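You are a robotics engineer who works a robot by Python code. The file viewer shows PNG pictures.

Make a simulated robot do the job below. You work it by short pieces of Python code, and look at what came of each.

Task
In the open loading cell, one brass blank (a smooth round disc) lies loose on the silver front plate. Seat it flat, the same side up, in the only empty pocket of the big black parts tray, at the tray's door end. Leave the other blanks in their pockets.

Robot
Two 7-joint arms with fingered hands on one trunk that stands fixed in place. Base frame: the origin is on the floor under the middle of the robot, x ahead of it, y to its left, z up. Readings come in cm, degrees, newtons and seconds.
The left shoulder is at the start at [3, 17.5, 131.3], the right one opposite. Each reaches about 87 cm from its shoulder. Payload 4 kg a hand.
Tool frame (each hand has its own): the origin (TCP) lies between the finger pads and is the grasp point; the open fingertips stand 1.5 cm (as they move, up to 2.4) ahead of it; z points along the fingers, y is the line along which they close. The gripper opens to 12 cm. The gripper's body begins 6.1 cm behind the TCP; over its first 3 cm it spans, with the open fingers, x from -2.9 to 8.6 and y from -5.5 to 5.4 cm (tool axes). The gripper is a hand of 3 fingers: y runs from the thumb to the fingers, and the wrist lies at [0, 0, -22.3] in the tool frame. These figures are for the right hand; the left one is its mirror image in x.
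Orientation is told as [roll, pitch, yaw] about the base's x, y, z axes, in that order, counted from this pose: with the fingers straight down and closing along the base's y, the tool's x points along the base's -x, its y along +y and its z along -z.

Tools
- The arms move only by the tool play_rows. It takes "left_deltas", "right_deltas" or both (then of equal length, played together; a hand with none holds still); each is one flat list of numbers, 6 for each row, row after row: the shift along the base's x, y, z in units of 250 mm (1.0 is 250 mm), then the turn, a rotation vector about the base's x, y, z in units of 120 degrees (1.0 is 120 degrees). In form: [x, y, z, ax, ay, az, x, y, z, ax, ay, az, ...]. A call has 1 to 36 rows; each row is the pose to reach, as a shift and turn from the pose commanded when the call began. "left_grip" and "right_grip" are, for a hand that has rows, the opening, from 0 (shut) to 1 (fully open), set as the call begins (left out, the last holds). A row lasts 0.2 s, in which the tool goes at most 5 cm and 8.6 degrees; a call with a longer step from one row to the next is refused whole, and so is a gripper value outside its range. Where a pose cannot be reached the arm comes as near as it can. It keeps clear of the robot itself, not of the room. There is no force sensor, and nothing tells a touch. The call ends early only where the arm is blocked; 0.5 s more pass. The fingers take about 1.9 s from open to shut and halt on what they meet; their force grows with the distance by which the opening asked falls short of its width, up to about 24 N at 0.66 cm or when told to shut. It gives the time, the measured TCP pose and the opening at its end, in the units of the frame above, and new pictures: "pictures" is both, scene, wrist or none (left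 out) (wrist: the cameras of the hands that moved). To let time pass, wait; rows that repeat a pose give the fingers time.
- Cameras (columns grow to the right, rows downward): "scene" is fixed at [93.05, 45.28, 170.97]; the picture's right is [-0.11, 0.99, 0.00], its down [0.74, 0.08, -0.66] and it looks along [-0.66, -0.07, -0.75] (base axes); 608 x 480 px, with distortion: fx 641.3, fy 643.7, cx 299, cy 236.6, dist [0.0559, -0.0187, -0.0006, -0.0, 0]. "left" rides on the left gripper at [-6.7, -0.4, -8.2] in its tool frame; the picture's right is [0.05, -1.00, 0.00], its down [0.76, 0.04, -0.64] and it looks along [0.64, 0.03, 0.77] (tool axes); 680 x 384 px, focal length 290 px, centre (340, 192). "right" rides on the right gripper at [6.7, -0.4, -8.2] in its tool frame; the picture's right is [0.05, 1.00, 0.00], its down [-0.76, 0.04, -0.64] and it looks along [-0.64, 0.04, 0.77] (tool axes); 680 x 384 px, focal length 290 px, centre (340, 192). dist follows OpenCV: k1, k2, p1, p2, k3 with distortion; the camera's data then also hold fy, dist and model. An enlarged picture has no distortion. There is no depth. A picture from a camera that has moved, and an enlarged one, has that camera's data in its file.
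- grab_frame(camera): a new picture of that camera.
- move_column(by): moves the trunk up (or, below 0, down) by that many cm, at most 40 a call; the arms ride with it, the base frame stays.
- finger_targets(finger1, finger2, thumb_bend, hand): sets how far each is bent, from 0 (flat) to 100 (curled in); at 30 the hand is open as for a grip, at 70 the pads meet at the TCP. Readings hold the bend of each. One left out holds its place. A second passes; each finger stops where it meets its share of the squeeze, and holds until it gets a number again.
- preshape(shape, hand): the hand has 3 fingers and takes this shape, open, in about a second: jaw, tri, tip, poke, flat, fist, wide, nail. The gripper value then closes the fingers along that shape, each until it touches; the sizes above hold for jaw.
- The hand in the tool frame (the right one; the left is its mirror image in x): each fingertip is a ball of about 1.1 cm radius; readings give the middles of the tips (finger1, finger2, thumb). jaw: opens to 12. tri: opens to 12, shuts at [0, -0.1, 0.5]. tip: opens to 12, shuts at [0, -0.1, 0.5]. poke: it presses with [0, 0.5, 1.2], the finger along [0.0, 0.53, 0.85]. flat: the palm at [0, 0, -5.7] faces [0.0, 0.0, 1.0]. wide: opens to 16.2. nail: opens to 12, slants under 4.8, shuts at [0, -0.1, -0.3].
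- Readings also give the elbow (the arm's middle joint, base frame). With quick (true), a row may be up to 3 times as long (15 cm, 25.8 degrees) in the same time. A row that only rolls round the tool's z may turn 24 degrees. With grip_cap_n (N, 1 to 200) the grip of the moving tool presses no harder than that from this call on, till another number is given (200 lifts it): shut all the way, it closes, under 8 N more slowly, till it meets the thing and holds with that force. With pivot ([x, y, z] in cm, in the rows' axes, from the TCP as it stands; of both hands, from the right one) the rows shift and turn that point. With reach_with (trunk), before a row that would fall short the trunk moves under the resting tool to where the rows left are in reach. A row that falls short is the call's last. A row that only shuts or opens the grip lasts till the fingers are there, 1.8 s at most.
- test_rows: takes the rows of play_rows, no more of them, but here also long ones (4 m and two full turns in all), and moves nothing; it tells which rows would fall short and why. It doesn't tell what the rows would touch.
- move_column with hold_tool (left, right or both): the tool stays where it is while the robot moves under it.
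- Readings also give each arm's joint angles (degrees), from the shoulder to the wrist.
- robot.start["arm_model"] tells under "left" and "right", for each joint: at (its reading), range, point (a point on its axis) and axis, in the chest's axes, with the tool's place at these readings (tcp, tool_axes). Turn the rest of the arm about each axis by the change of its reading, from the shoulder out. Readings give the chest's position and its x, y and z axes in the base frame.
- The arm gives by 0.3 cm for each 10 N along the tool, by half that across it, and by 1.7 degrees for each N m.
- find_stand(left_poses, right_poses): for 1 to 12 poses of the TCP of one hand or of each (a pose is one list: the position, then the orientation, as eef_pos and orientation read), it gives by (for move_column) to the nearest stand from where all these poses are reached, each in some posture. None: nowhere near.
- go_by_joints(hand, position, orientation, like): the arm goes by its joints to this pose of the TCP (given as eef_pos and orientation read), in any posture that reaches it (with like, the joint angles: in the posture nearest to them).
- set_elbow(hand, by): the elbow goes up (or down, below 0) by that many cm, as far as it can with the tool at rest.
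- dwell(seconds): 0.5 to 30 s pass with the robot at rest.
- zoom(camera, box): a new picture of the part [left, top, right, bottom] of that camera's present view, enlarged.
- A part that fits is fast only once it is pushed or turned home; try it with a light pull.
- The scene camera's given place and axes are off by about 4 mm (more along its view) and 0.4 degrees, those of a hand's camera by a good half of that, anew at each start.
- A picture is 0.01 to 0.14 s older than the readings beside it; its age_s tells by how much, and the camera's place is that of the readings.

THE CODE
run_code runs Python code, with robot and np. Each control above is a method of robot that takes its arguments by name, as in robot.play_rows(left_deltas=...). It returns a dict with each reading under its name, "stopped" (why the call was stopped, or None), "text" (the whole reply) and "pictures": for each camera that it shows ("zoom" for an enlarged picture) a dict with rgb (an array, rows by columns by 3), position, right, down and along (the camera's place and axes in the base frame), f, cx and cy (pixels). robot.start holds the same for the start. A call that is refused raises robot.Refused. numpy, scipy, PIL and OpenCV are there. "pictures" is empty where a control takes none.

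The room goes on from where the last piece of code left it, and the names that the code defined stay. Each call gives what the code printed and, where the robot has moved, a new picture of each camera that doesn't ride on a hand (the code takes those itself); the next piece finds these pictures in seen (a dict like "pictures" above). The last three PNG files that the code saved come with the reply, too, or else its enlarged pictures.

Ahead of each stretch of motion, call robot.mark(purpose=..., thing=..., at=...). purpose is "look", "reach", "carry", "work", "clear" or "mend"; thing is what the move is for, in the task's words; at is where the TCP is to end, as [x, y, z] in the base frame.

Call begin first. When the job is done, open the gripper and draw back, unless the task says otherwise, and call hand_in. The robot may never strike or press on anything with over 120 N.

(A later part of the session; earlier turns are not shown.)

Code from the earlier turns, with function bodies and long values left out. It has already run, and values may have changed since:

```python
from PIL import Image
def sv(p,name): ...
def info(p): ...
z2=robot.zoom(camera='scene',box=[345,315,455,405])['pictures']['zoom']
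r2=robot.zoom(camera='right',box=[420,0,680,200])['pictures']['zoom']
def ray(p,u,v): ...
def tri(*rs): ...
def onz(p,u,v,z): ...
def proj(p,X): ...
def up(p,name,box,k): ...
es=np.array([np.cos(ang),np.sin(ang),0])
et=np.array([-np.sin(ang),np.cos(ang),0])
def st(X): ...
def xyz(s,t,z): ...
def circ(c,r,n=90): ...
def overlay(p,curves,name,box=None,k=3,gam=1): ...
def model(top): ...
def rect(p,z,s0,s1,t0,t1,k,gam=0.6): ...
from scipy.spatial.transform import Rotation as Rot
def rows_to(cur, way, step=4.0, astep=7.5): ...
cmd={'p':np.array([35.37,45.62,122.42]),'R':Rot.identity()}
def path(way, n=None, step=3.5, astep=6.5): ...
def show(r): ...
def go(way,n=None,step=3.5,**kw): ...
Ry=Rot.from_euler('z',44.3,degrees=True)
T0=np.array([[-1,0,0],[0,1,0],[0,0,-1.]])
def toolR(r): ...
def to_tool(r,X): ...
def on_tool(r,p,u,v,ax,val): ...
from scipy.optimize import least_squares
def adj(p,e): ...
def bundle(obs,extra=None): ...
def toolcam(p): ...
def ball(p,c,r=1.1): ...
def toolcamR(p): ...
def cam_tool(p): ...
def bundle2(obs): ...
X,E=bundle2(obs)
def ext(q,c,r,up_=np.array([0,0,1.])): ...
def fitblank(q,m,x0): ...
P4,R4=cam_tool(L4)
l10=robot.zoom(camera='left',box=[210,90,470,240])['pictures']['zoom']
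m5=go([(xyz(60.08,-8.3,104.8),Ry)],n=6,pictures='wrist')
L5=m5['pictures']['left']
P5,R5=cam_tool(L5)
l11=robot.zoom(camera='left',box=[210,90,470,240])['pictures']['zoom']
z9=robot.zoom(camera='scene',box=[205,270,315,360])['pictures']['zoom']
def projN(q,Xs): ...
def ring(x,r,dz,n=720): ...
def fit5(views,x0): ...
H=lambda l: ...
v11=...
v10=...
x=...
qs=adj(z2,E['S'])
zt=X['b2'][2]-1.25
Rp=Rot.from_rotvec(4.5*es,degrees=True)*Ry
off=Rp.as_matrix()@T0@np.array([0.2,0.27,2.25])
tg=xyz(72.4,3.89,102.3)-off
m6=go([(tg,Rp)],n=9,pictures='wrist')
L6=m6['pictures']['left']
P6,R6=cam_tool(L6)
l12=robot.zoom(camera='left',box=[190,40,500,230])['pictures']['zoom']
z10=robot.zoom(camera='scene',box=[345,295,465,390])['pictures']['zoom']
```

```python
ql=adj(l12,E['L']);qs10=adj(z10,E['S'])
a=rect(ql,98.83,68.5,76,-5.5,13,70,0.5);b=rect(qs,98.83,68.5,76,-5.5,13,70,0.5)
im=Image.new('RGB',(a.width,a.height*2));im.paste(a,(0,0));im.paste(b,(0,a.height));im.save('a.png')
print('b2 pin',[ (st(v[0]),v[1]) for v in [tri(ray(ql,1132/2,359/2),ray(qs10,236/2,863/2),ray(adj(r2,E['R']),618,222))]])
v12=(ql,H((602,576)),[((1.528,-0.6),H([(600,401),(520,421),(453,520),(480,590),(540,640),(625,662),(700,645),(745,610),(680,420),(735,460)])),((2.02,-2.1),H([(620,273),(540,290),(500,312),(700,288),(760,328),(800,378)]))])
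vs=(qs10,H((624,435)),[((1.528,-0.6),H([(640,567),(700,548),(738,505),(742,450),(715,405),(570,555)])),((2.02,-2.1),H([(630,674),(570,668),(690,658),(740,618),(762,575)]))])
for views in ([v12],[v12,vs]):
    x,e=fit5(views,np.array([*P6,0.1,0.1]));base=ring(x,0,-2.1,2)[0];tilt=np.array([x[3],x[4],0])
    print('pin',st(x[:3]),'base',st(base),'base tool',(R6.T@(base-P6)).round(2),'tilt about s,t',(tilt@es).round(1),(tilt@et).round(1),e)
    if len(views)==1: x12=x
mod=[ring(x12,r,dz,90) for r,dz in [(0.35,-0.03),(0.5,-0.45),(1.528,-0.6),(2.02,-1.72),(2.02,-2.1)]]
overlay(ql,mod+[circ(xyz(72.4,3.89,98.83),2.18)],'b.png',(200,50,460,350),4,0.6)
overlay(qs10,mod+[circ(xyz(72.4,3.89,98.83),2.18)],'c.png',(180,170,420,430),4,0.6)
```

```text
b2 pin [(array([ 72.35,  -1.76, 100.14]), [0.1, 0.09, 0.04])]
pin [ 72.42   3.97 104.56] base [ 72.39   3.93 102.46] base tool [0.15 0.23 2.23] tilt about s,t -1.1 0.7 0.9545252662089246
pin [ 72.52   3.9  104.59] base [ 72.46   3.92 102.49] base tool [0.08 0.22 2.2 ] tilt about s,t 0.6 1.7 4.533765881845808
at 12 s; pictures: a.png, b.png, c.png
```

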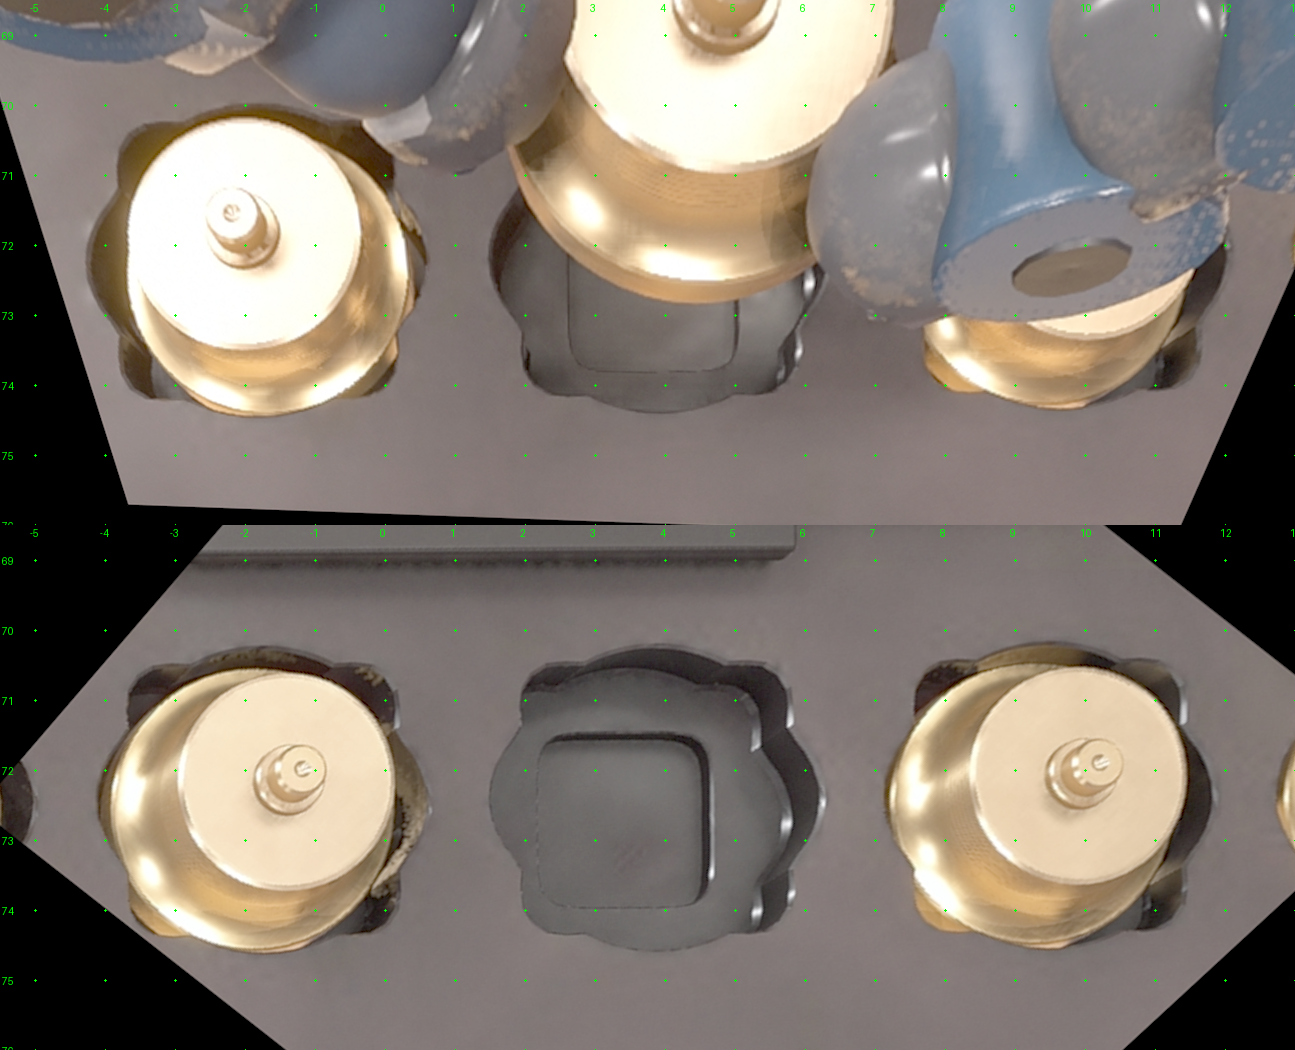

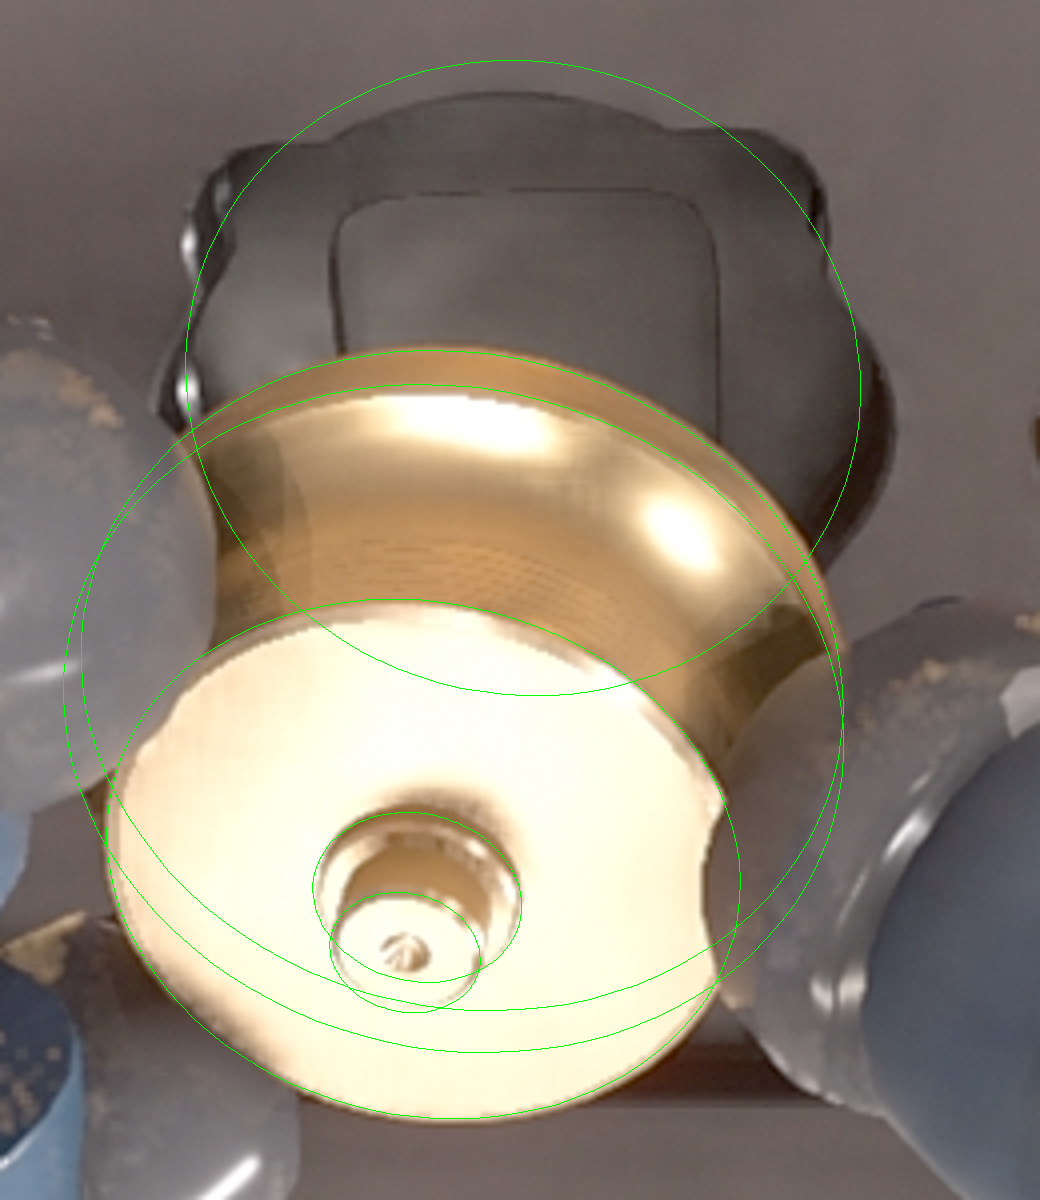

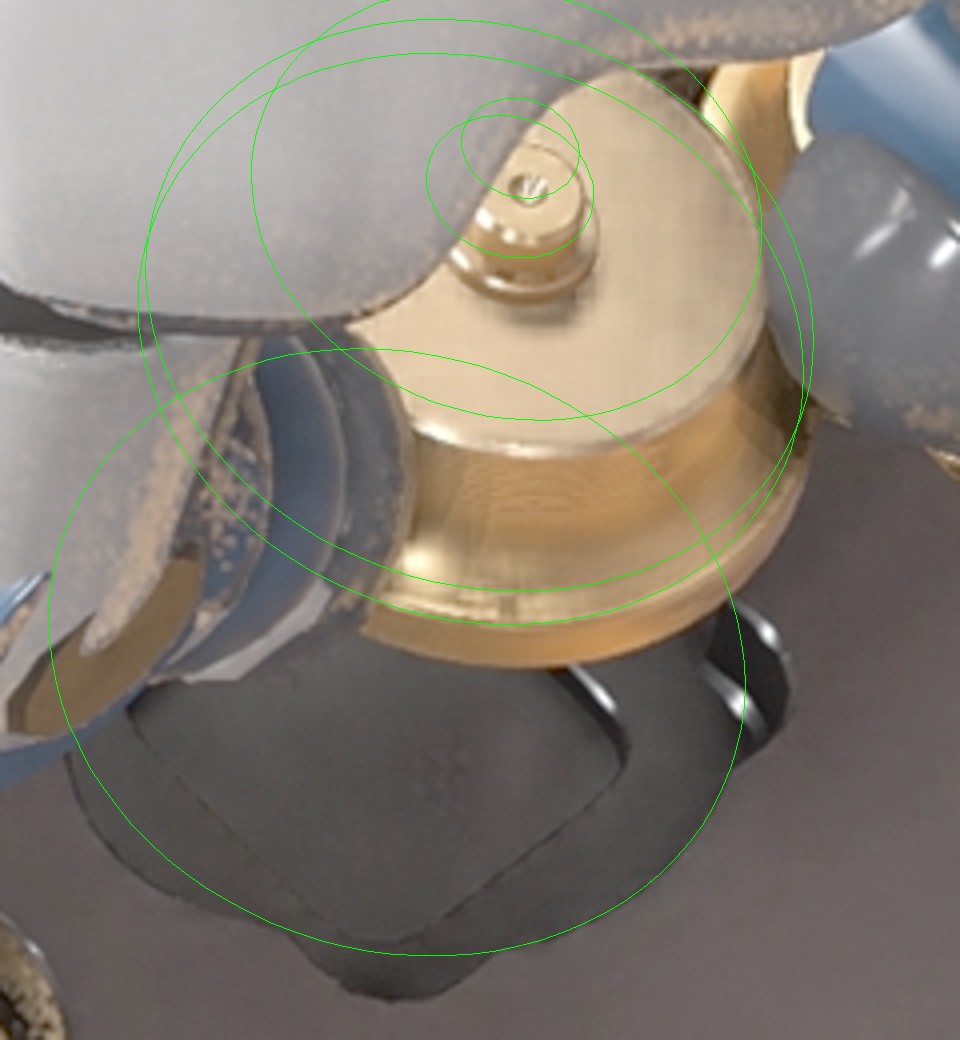

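```python
tg=cmd['p']+xyz(-0.08,-0.02,-3.0)
m7=go([(tg,Rp)],n=4,pictures='wrist')
L7=m7['pictures']['left'];P7,R7=cam_tool(L7);print(st(P7),Rot.from_matrix(R7@T0.T).as_euler('xyz',degrees=True))
l13=robot.zoom(camera='left',box=[190,60,530,250])['pictures']['zoom'];up(l13,'a.png',(0,0,680,384),2)
z11=robot.zoom(camera='scene',box=[350,315,450,395])['pictures']['zoom'];up(z11,'c.png',(0,0,608,480),2)
r10=robot.zoom(camera='right',box=[600,40,680,130])['pictures']['zoom'];up(r10,'b.png',(0,0,680,384),2)
```

```text
stopped None
time_s 13.0
left_eef_pos [49.47, 53.18, 101.56]
left_orientation [4.7, 0.1, 44.4]
left_finger_gap 2.1
left_bend [63.0, 63.0, 62.0]
left_fingertips [[-1.74, 2.05, 0.51], [1.64, 2.07, 0.46], [0.02, -2.27, 0.33]]
left_elbow [29.76, 35.58, 139.99]
left_joint angles [25.5, 59.0, -23.0, 59.1, -1.5, 52.7, 100.0]
[ 72.65   3.52 101.59] [ 4.61539978  0.04633432 44.38852902]
at 13 s; pictures: scene, a.png, c.png, b.png
```

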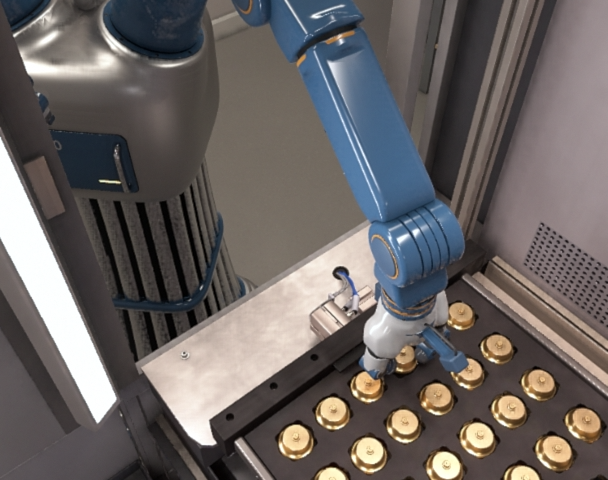

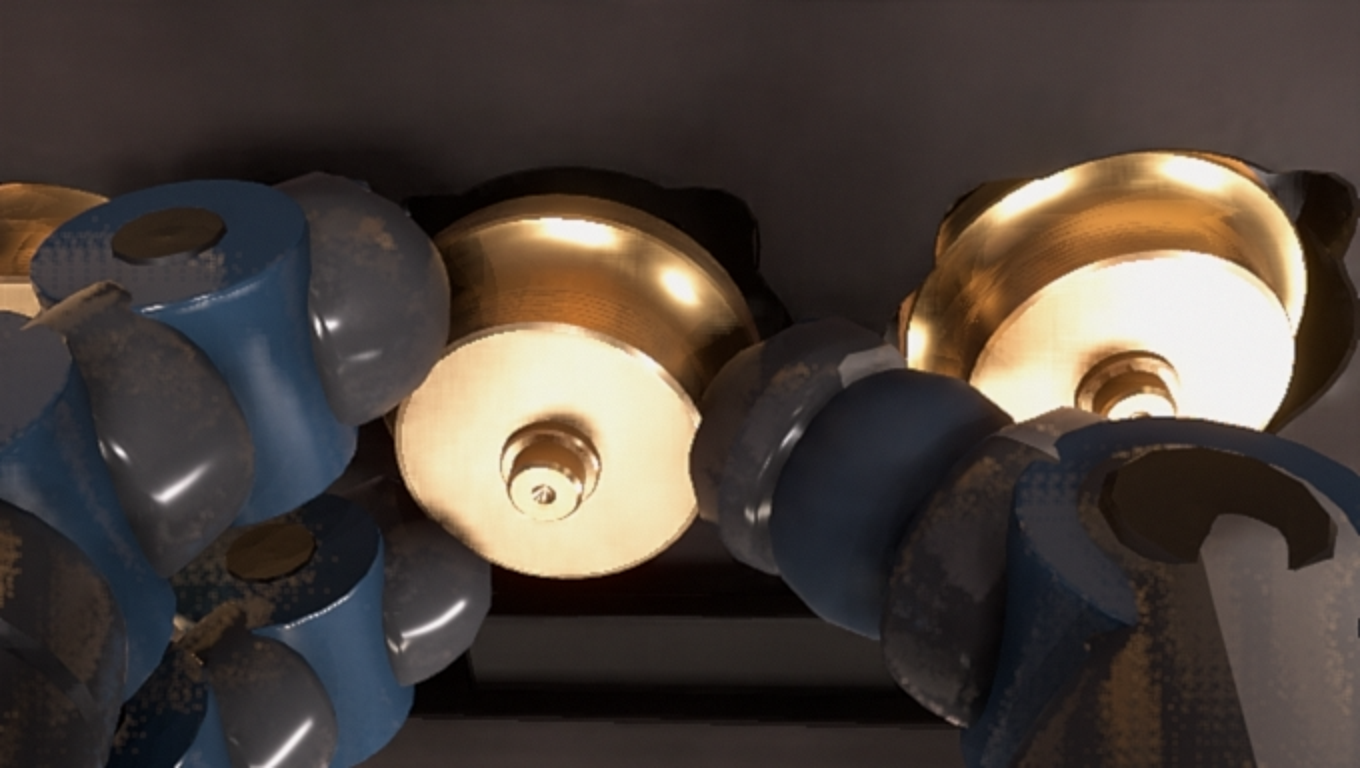

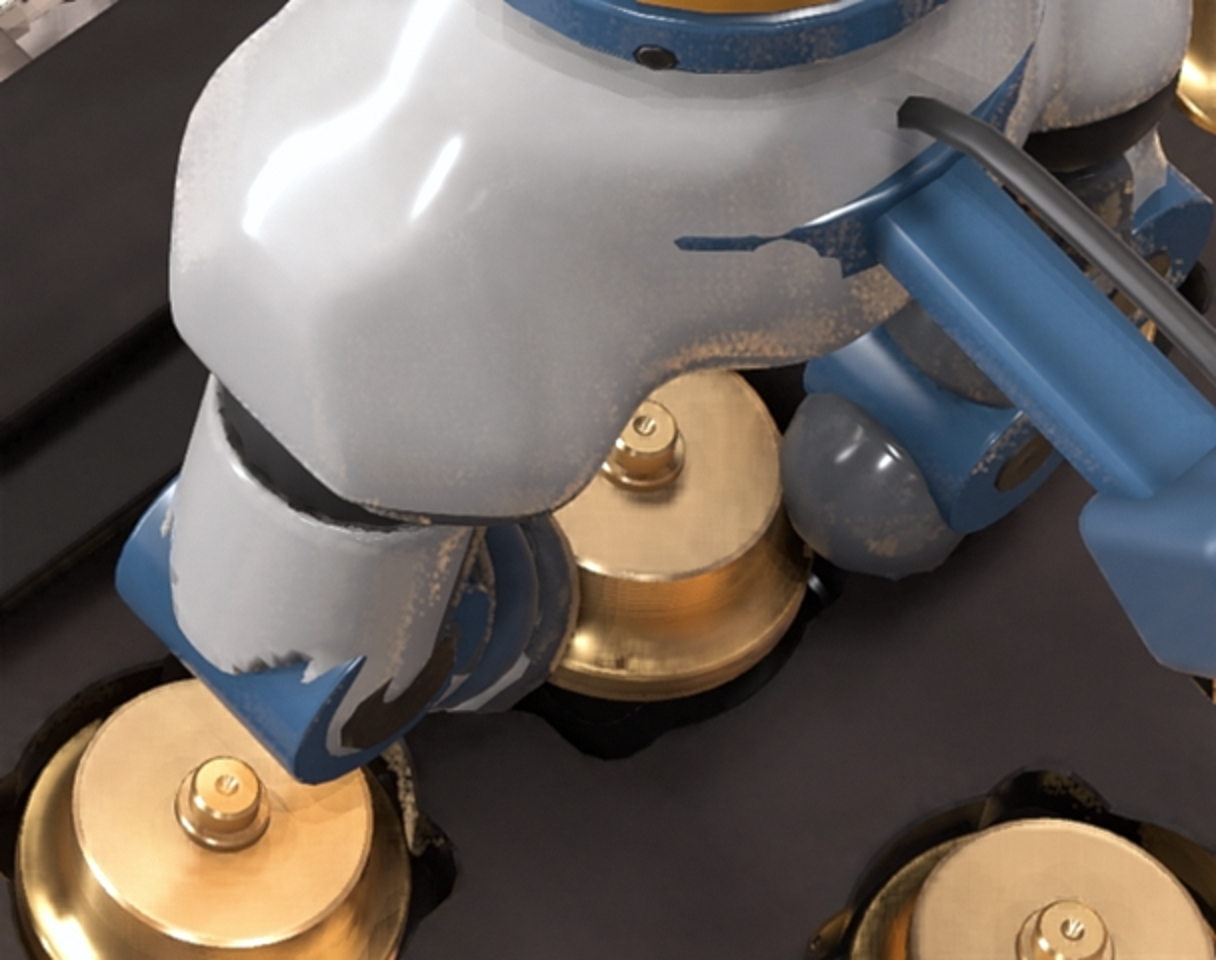

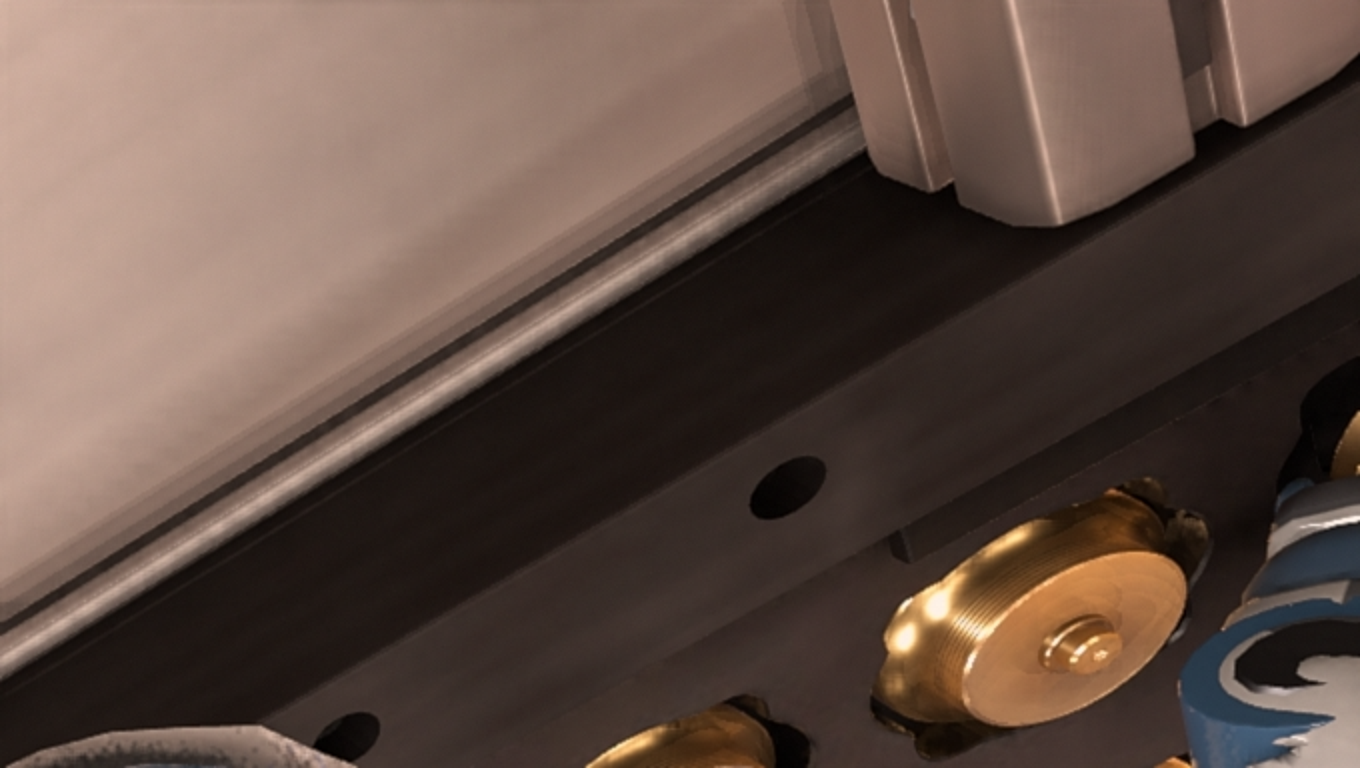

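```python
ql=adj(l13,E['L']);qs11=adj(z11,E['S'])
v13=(ql,H((543,494)),[((1.528,-0.6),H([(545,322),(470,337),(396,440),(420,510),(480,558),(565,578),(635,562),(680,530),(620,340),(675,383)])),((2.02,-2.1),H([(560,195),(490,208),(445,232),(640,210),(700,250),(740,302)]))])
x,e=fit5([v13],np.array([*P7,0.1,0.1]));base=ring(x,0,-2.1,2)[0];tilt=np.array([x[3],x[4],0]);x13=x
print('pin',st(x[:3]),'base',st(base),(R7.T@(base-P7)).round(2),'tilt',(tilt@es).round(1),(tilt@et).round(1),e)
for z in (99.0,):
    a=rect(ql,z,70,76,-5.5,11,80,0.45);b=rect(qs,98.83,70,76,-5.5,11,80,0.5)
    im=Image.new('RGB',(a.width,a.height*2));im.paste(a,(0,0));im.paste(b,(0,a.height));im.save('a.png')
# scene: the blank's pin for assumed base heights above the tray
for h in (0.2,0.3,0.4,0.5): print(h,st(onz(qs11,645/2,425/2,98.83+h+2.1)))
print('b2 pin scene',st(onz(qs11,227/2,785/2,98.83+1.25)))
```

```text
pin [ 72.5    3.97 101.46] base [72.48  3.95 99.36] [0.16 0.25 2.26] tilt -0.6 0.5 1.0177295872669772
0.2 [ 72.38   4.05 101.13]
0.3 [ 72.42   4.   101.23]
0.4 [ 72.46   3.95 101.33]
0.5 [ 72.49   3.9  101.43]
b2 pin scene [ 72.42  -1.72 100.08]
at 13 s; pictures: a.png
```

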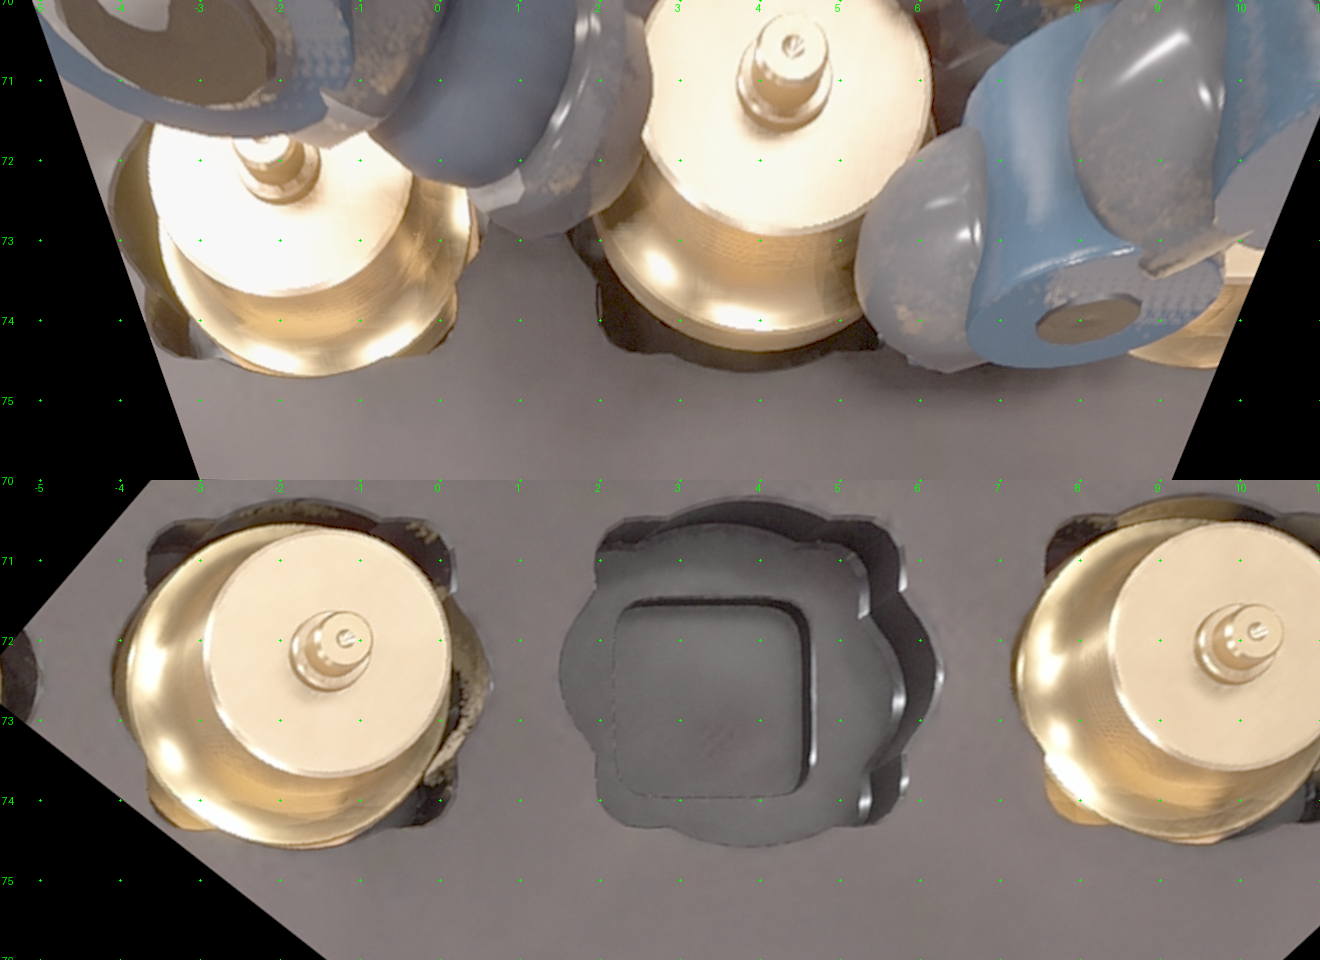

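```python
tg=cmd['p']+xyz(0.0,-0.03,-0.6)
m8=go([(tg,Rp)],n=2,pictures='wrist')
L8=m8['pictures']['left'];P8,R8=cam_tool(L8);print(st(P8),Rot.from_matrix(R8@T0.T).as_euler('xyz',degrees=True))
l14=robot.zoom(camera='left',box=[190,60,530,250])['pictures']['zoom']
overlay(l14,[],'a.png',None,2,0.6)
z12=robot.zoom(camera='scene',box=[350,315,450,395])['pictures']['zoom'];overlay(z12,[],'c.png',None,2,0.6)
```

```text
stopped None
time_s 13.7
left_eef_pos [49.52, 53.15, 101.17]
left_orientation [4.6, -0.1, 44.3]
left_finger_gap 2.07
left_bend [63.0, 63.0, 62.0]
left_fingertips [[-1.74, 2.05, 0.51], [1.64, 2.07, 0.46], [-0.02, -2.19, 0.2]]
left_elbow [29.89, 35.54, 139.72]
left_joint angles [25.6, 59.5, -22.9, 59.0, -1.4, 52.2, 100.0]
[ 72.5    3.49 101.21] [4.64576857e+00 6.47246380e-03 4.43696556e+01]
at 14 s; pictures: scene, a.png, c.png
```

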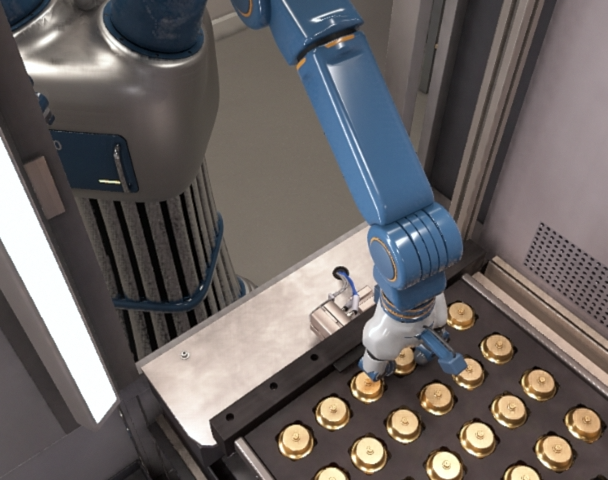

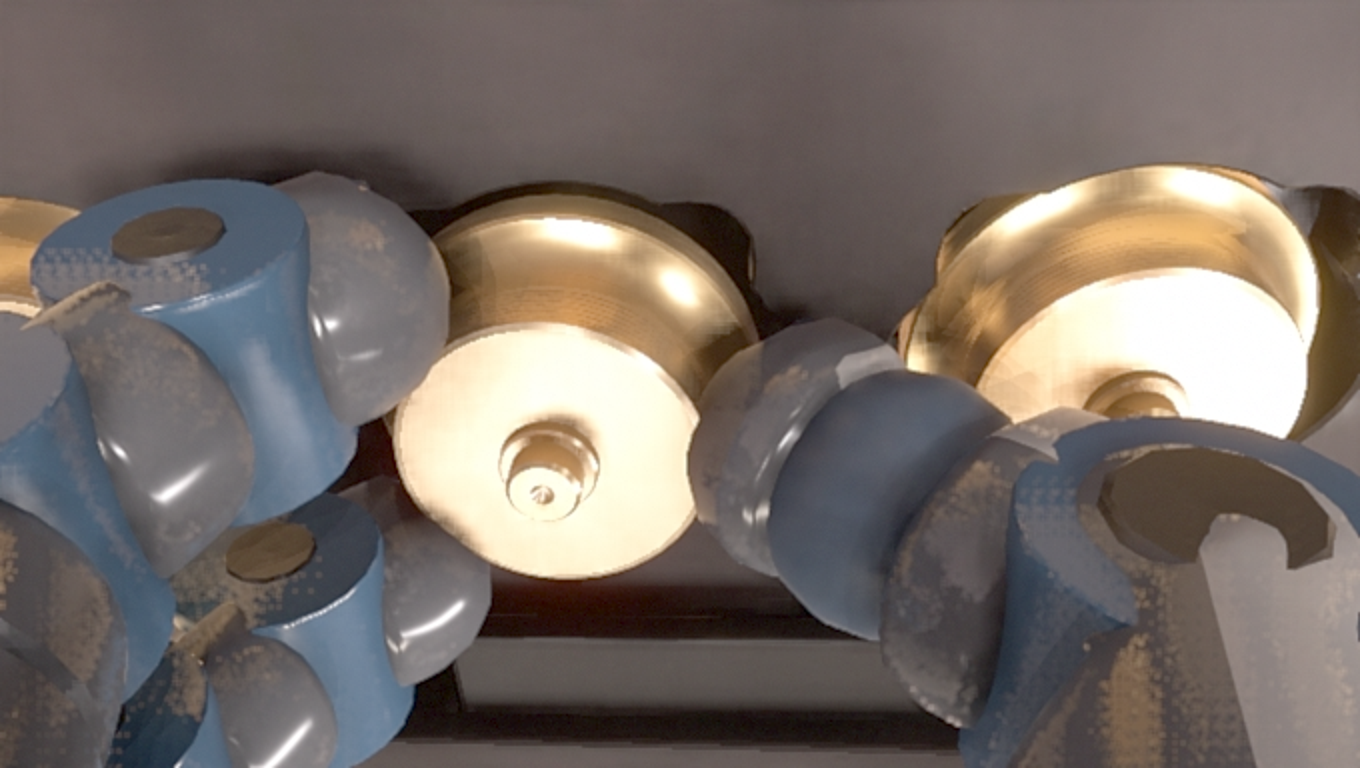

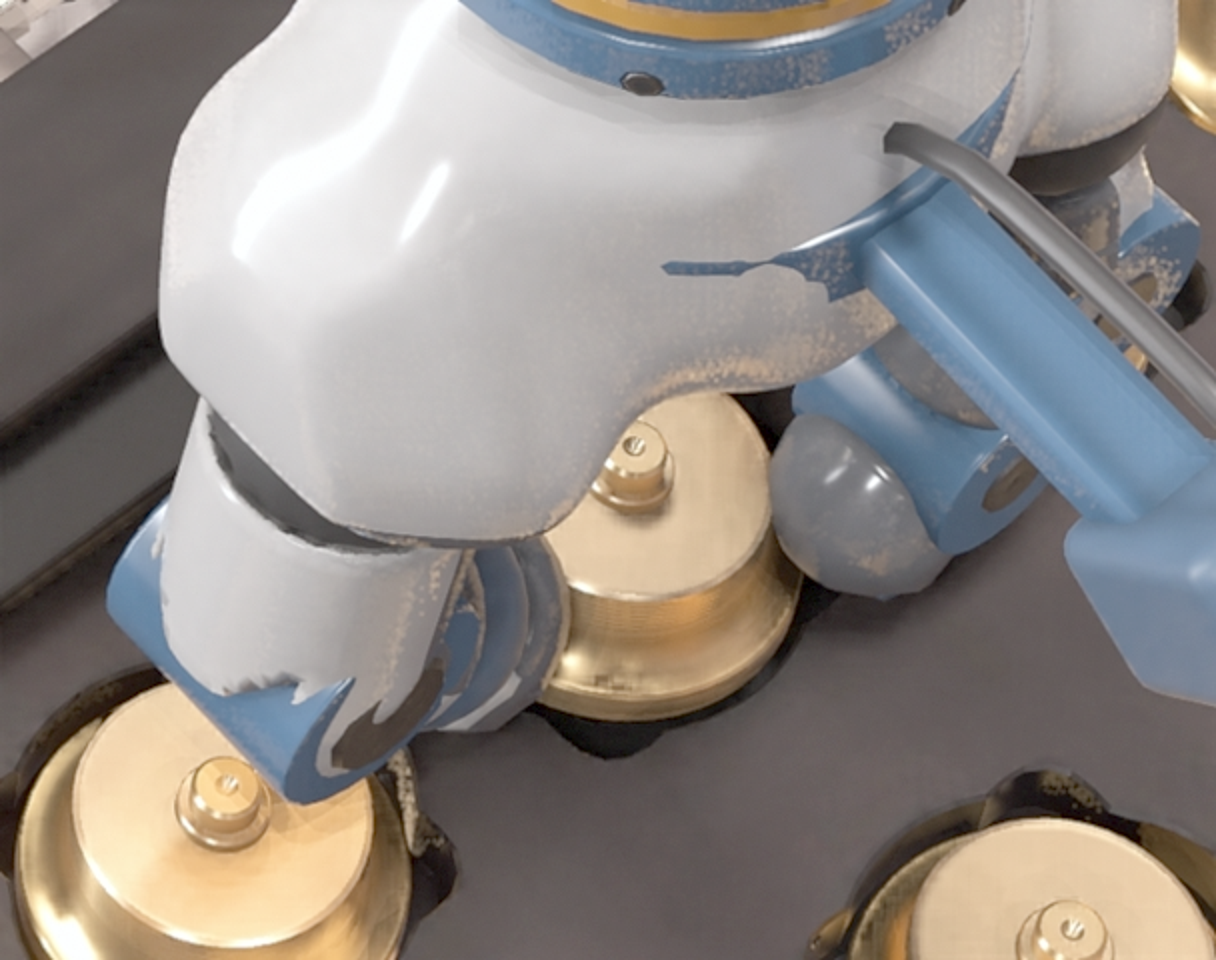

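```python
robot.mark(purpose='clear',thing='brass blank in the pocket',at=[float(v) for v in xyz(68,3.4,113).round(1)])
m9=robot.play_rows(left_deltas=[0,0,0,0,0,0],left_grip=0.25,pictures='wrist');show(m9)
l15=robot.zoom(camera='left',box=[190,60,530,250])['pictures']['zoom']
overlay(l15,[],'a.png',None,2,0.6)
z13=robot.zoom(camera='scene',box=[350,315,450,395])['pictures']['zoom'];overlay(z13,[],'c.png',None,2,0.6)
```

```text
stopped None
time_s 14.8
left_eef_pos [49.47, 53.15, 101.18]
left_orientation [4.6, -0.1, 44.3]
left_finger_gap 2.95
left_bend [60.0, 60.0, 60.0]
left_fingertips [[-1.73, 2.54, 0.43], [1.69, 2.51, 0.62], [-0.05, -2.58, 0.21]]
left_elbow [29.89, 35.54, 139.72]
left_joint angles [25.6, 59.4, -22.9, 59.1, -1.4, 52.2, 100.0]
at 15 s; pictures: scene, a.png, c.png
```

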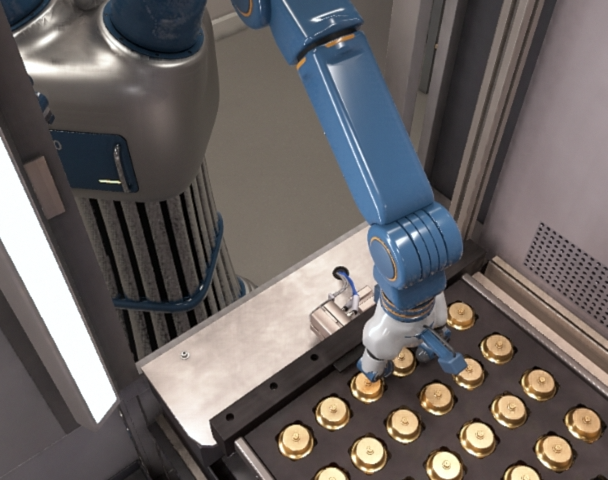

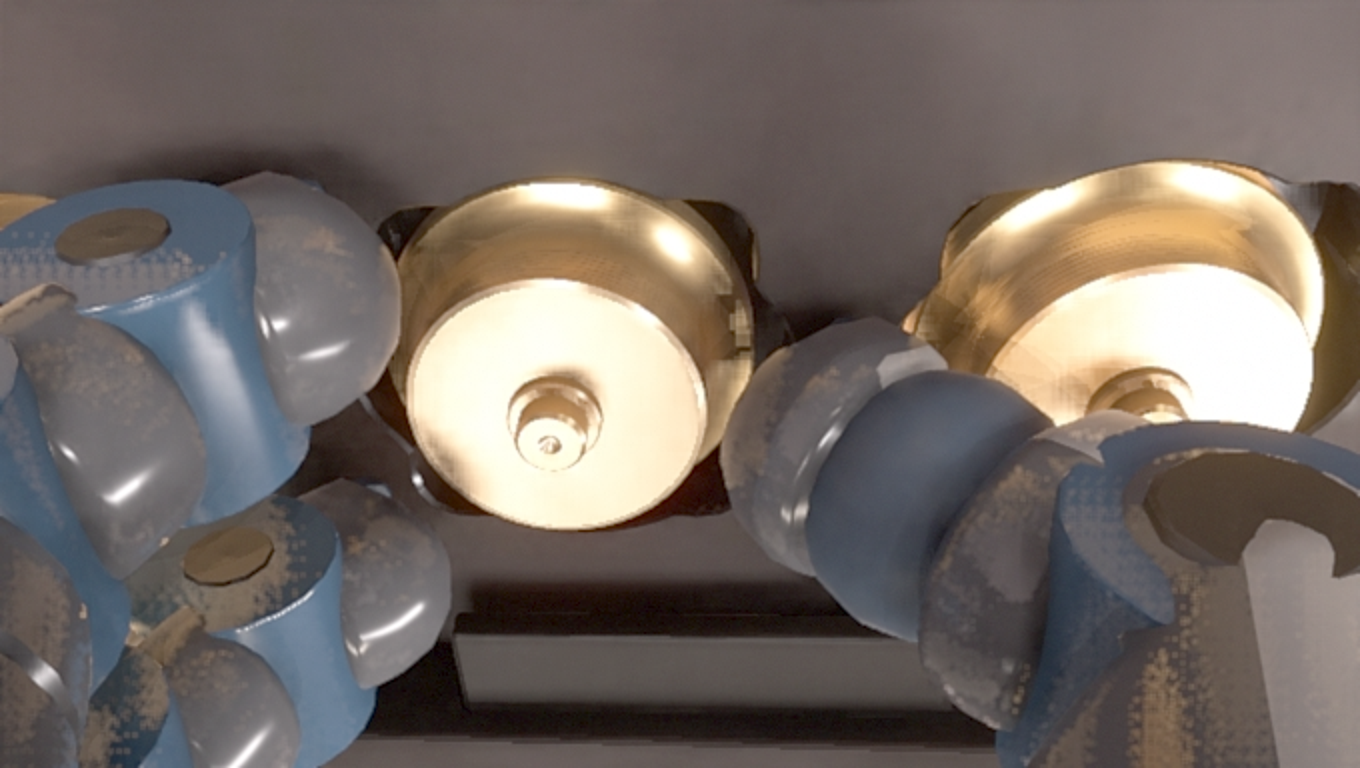

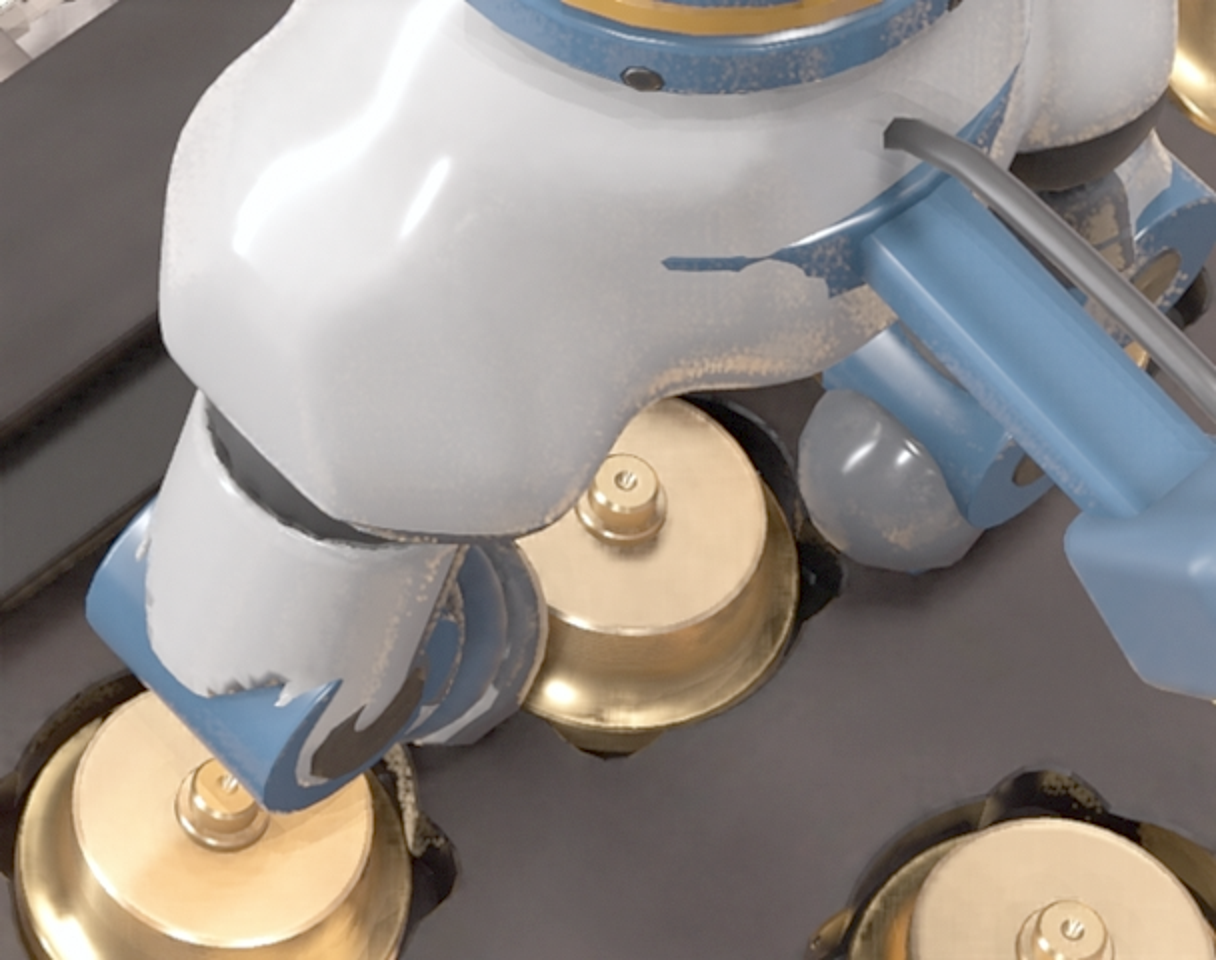

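```python
end=xyz(62,3.4,117)
robot.mark(purpose='clear',thing='brass blank in the pocket',at=[float(v) for v in end.round(1)])
m10=go([(cmd['p']+[0,0,5.0],Rp)],n=3,pictures='wrist')
l16=robot.zoom(camera='left',box=[170,20,530,200])['pictures']['zoom'];overlay(l16,[],'a.png',None,2,0.7)
m11=go([(end,Ry)],n=7,left_grip=1.0)
z14=robot.zoom(camera='scene',box=[345,315,455,405])['pictures']['zoom'];overlay(z14,[],'b.png',None,2,0.8)
qf=adj(z14,E['S']);rect(qf,98.83,68.5,81,-5.5,13,60,0.7).save('c.png')
```

```text
stopped None
time_s 15.9
left_eef_pos [49.43, 52.92, 106.06]
left_orientation [4.8, 0.0, 44.4]
left_finger_gap 2.95
left_bend [60.0, 60.0, 61.0]
left_fingertips [[-1.57, 2.63, 0.39], [1.49, 2.63, 0.54], [0.02, -2.73, 0.45]]
left_elbow [28.67, 35.39, 143.03]
left_joint angles [24.4, 53.6, -21.4, 61.5, -4.5, 55.6, 101.3]
stopped None
time_s 17.8
left_eef_pos [41.93, 45.59, 117.07]
left_orientation [-0.1, 0.1, 44.3]
left_finger_gap 11.92
left_bend [30.0, 30.0, 30.0]
left_fingertips [[-1.52, 7.03, 0.44], [1.49, 6.95, 0.46], [0.03, -7.19, 0.28]]
left_elbow [19.8, 32.63, 156.49]
left_joint angles [13.0, 25.9, -24.6, 94.8, -7.6, 50.1, 104.2]
at 18 s; pictures: scene, a.png, b.png, c.png
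```

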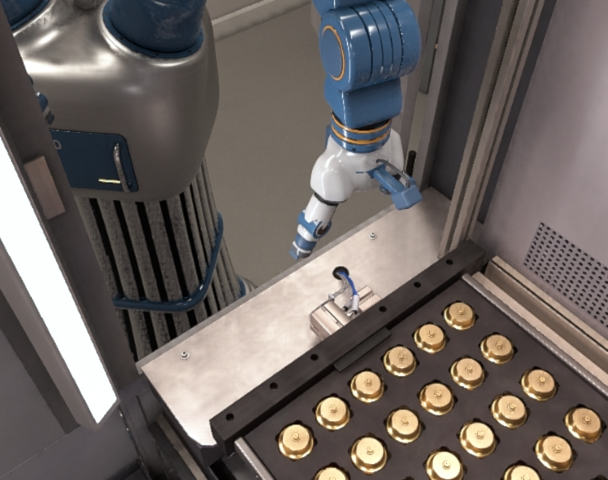

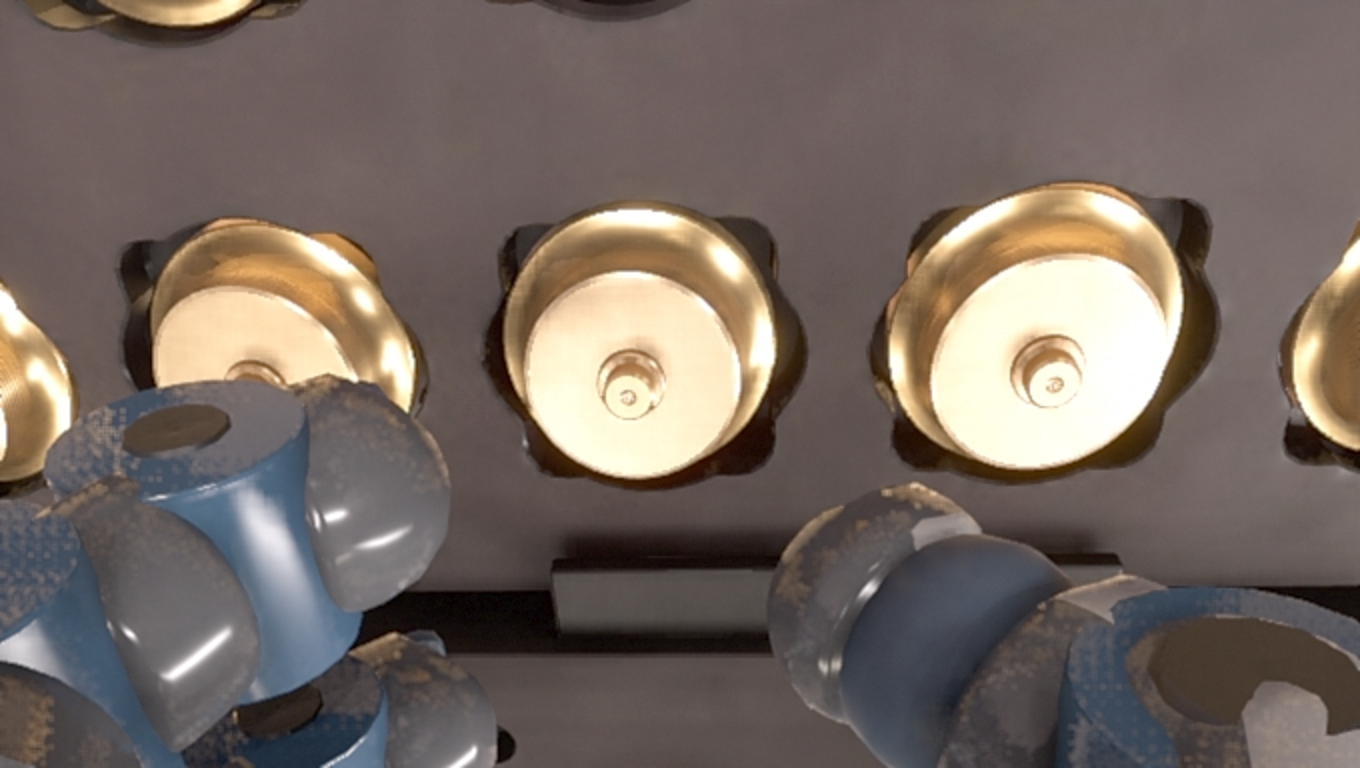

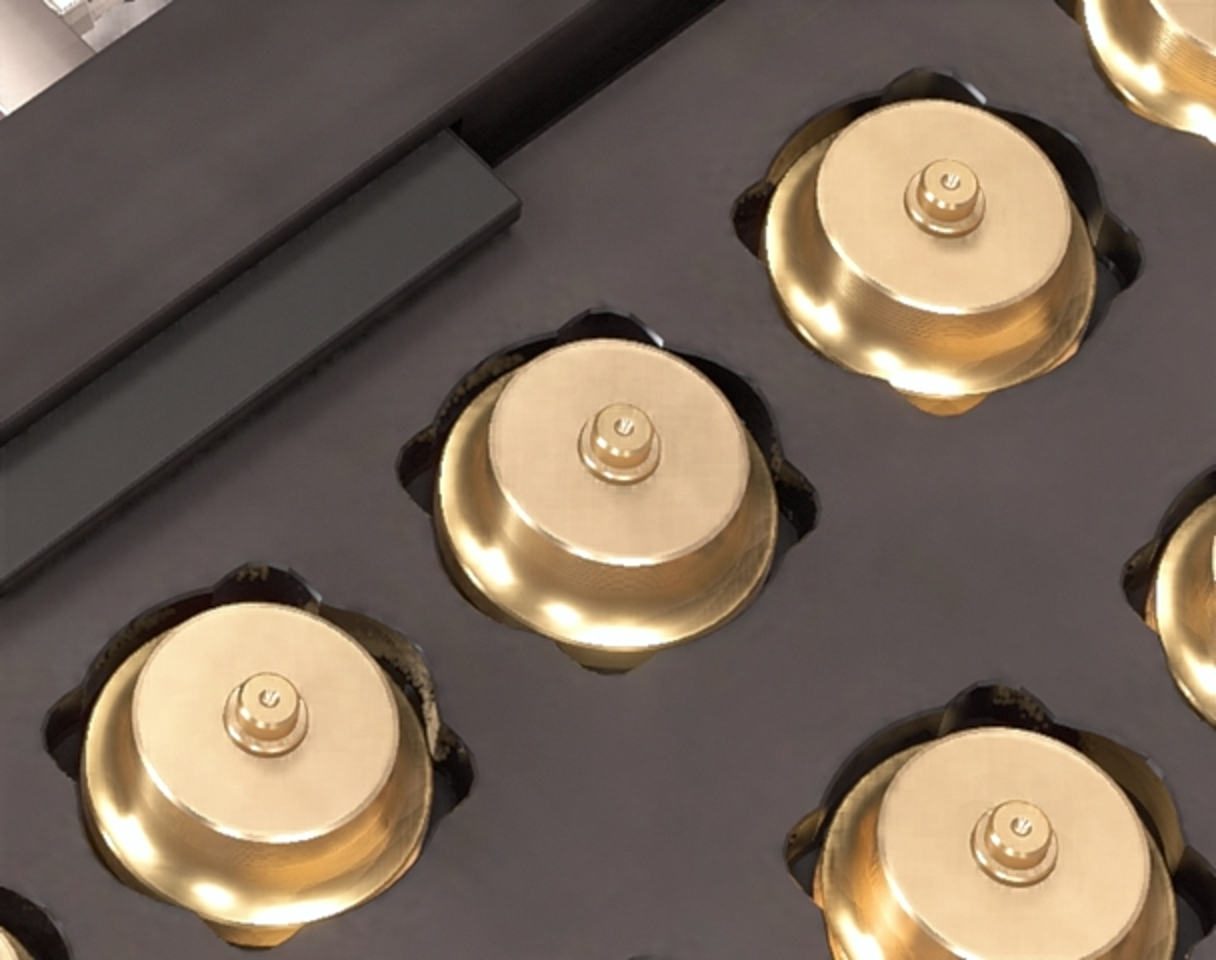

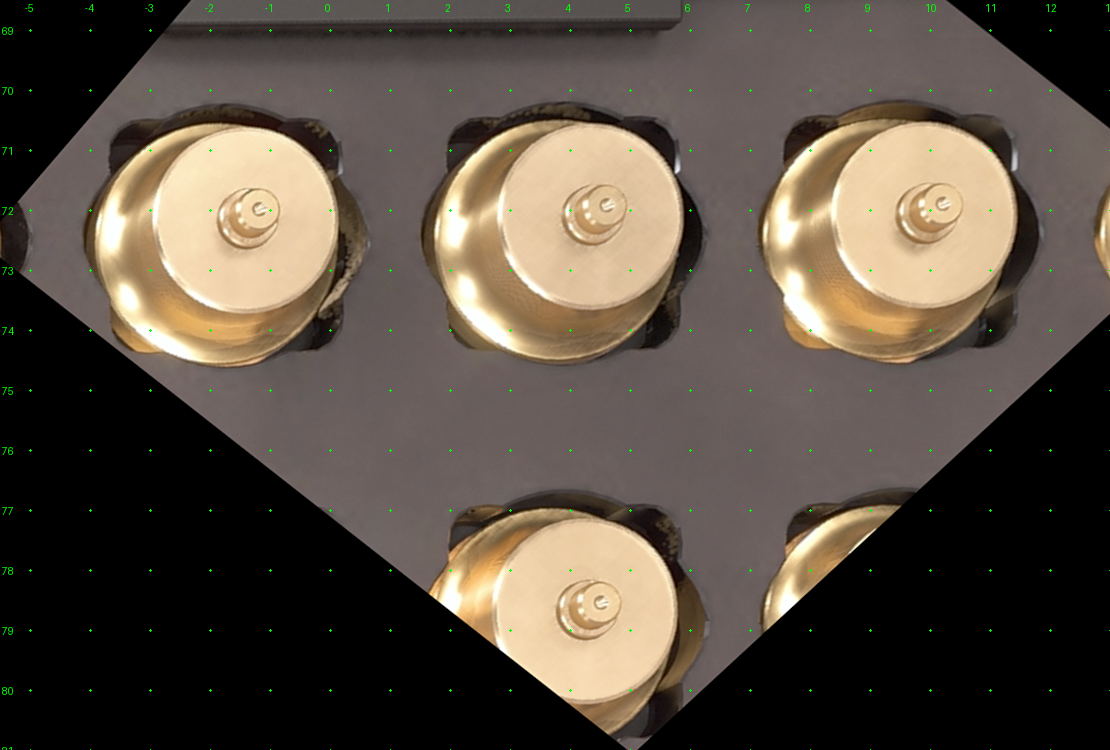

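```python
q16=adj(l16,E['L'])
for n,a,b in [('placed',(628,397),(625,427)),('neighbour',(1054,385),(269,697))]:
    Xp,e=tri(ray(q16,*H(a)),ray(qf,*H(b)));print(n,st(Xp),e)
r11=robot.zoom(camera='right',box=[610,60,680,125])['pictures']['zoom'];overlay(r11,[],'a.png',None,2,0.7)
d=np.abs(z14['rgb'].astype(float)-z2['rgb'].astype(float)).mean(2);Image.fromarray(np.clip(d*3,0,255).astype('uint8')).save('b.png')
```

```text
placed [ 72.36   3.98 100.09] [0.0, 0.0]
neighbour [ 72.45  -1.75 100.15] [0.02, 0.02]
at 18 s; pictures: a.png, b.png
```

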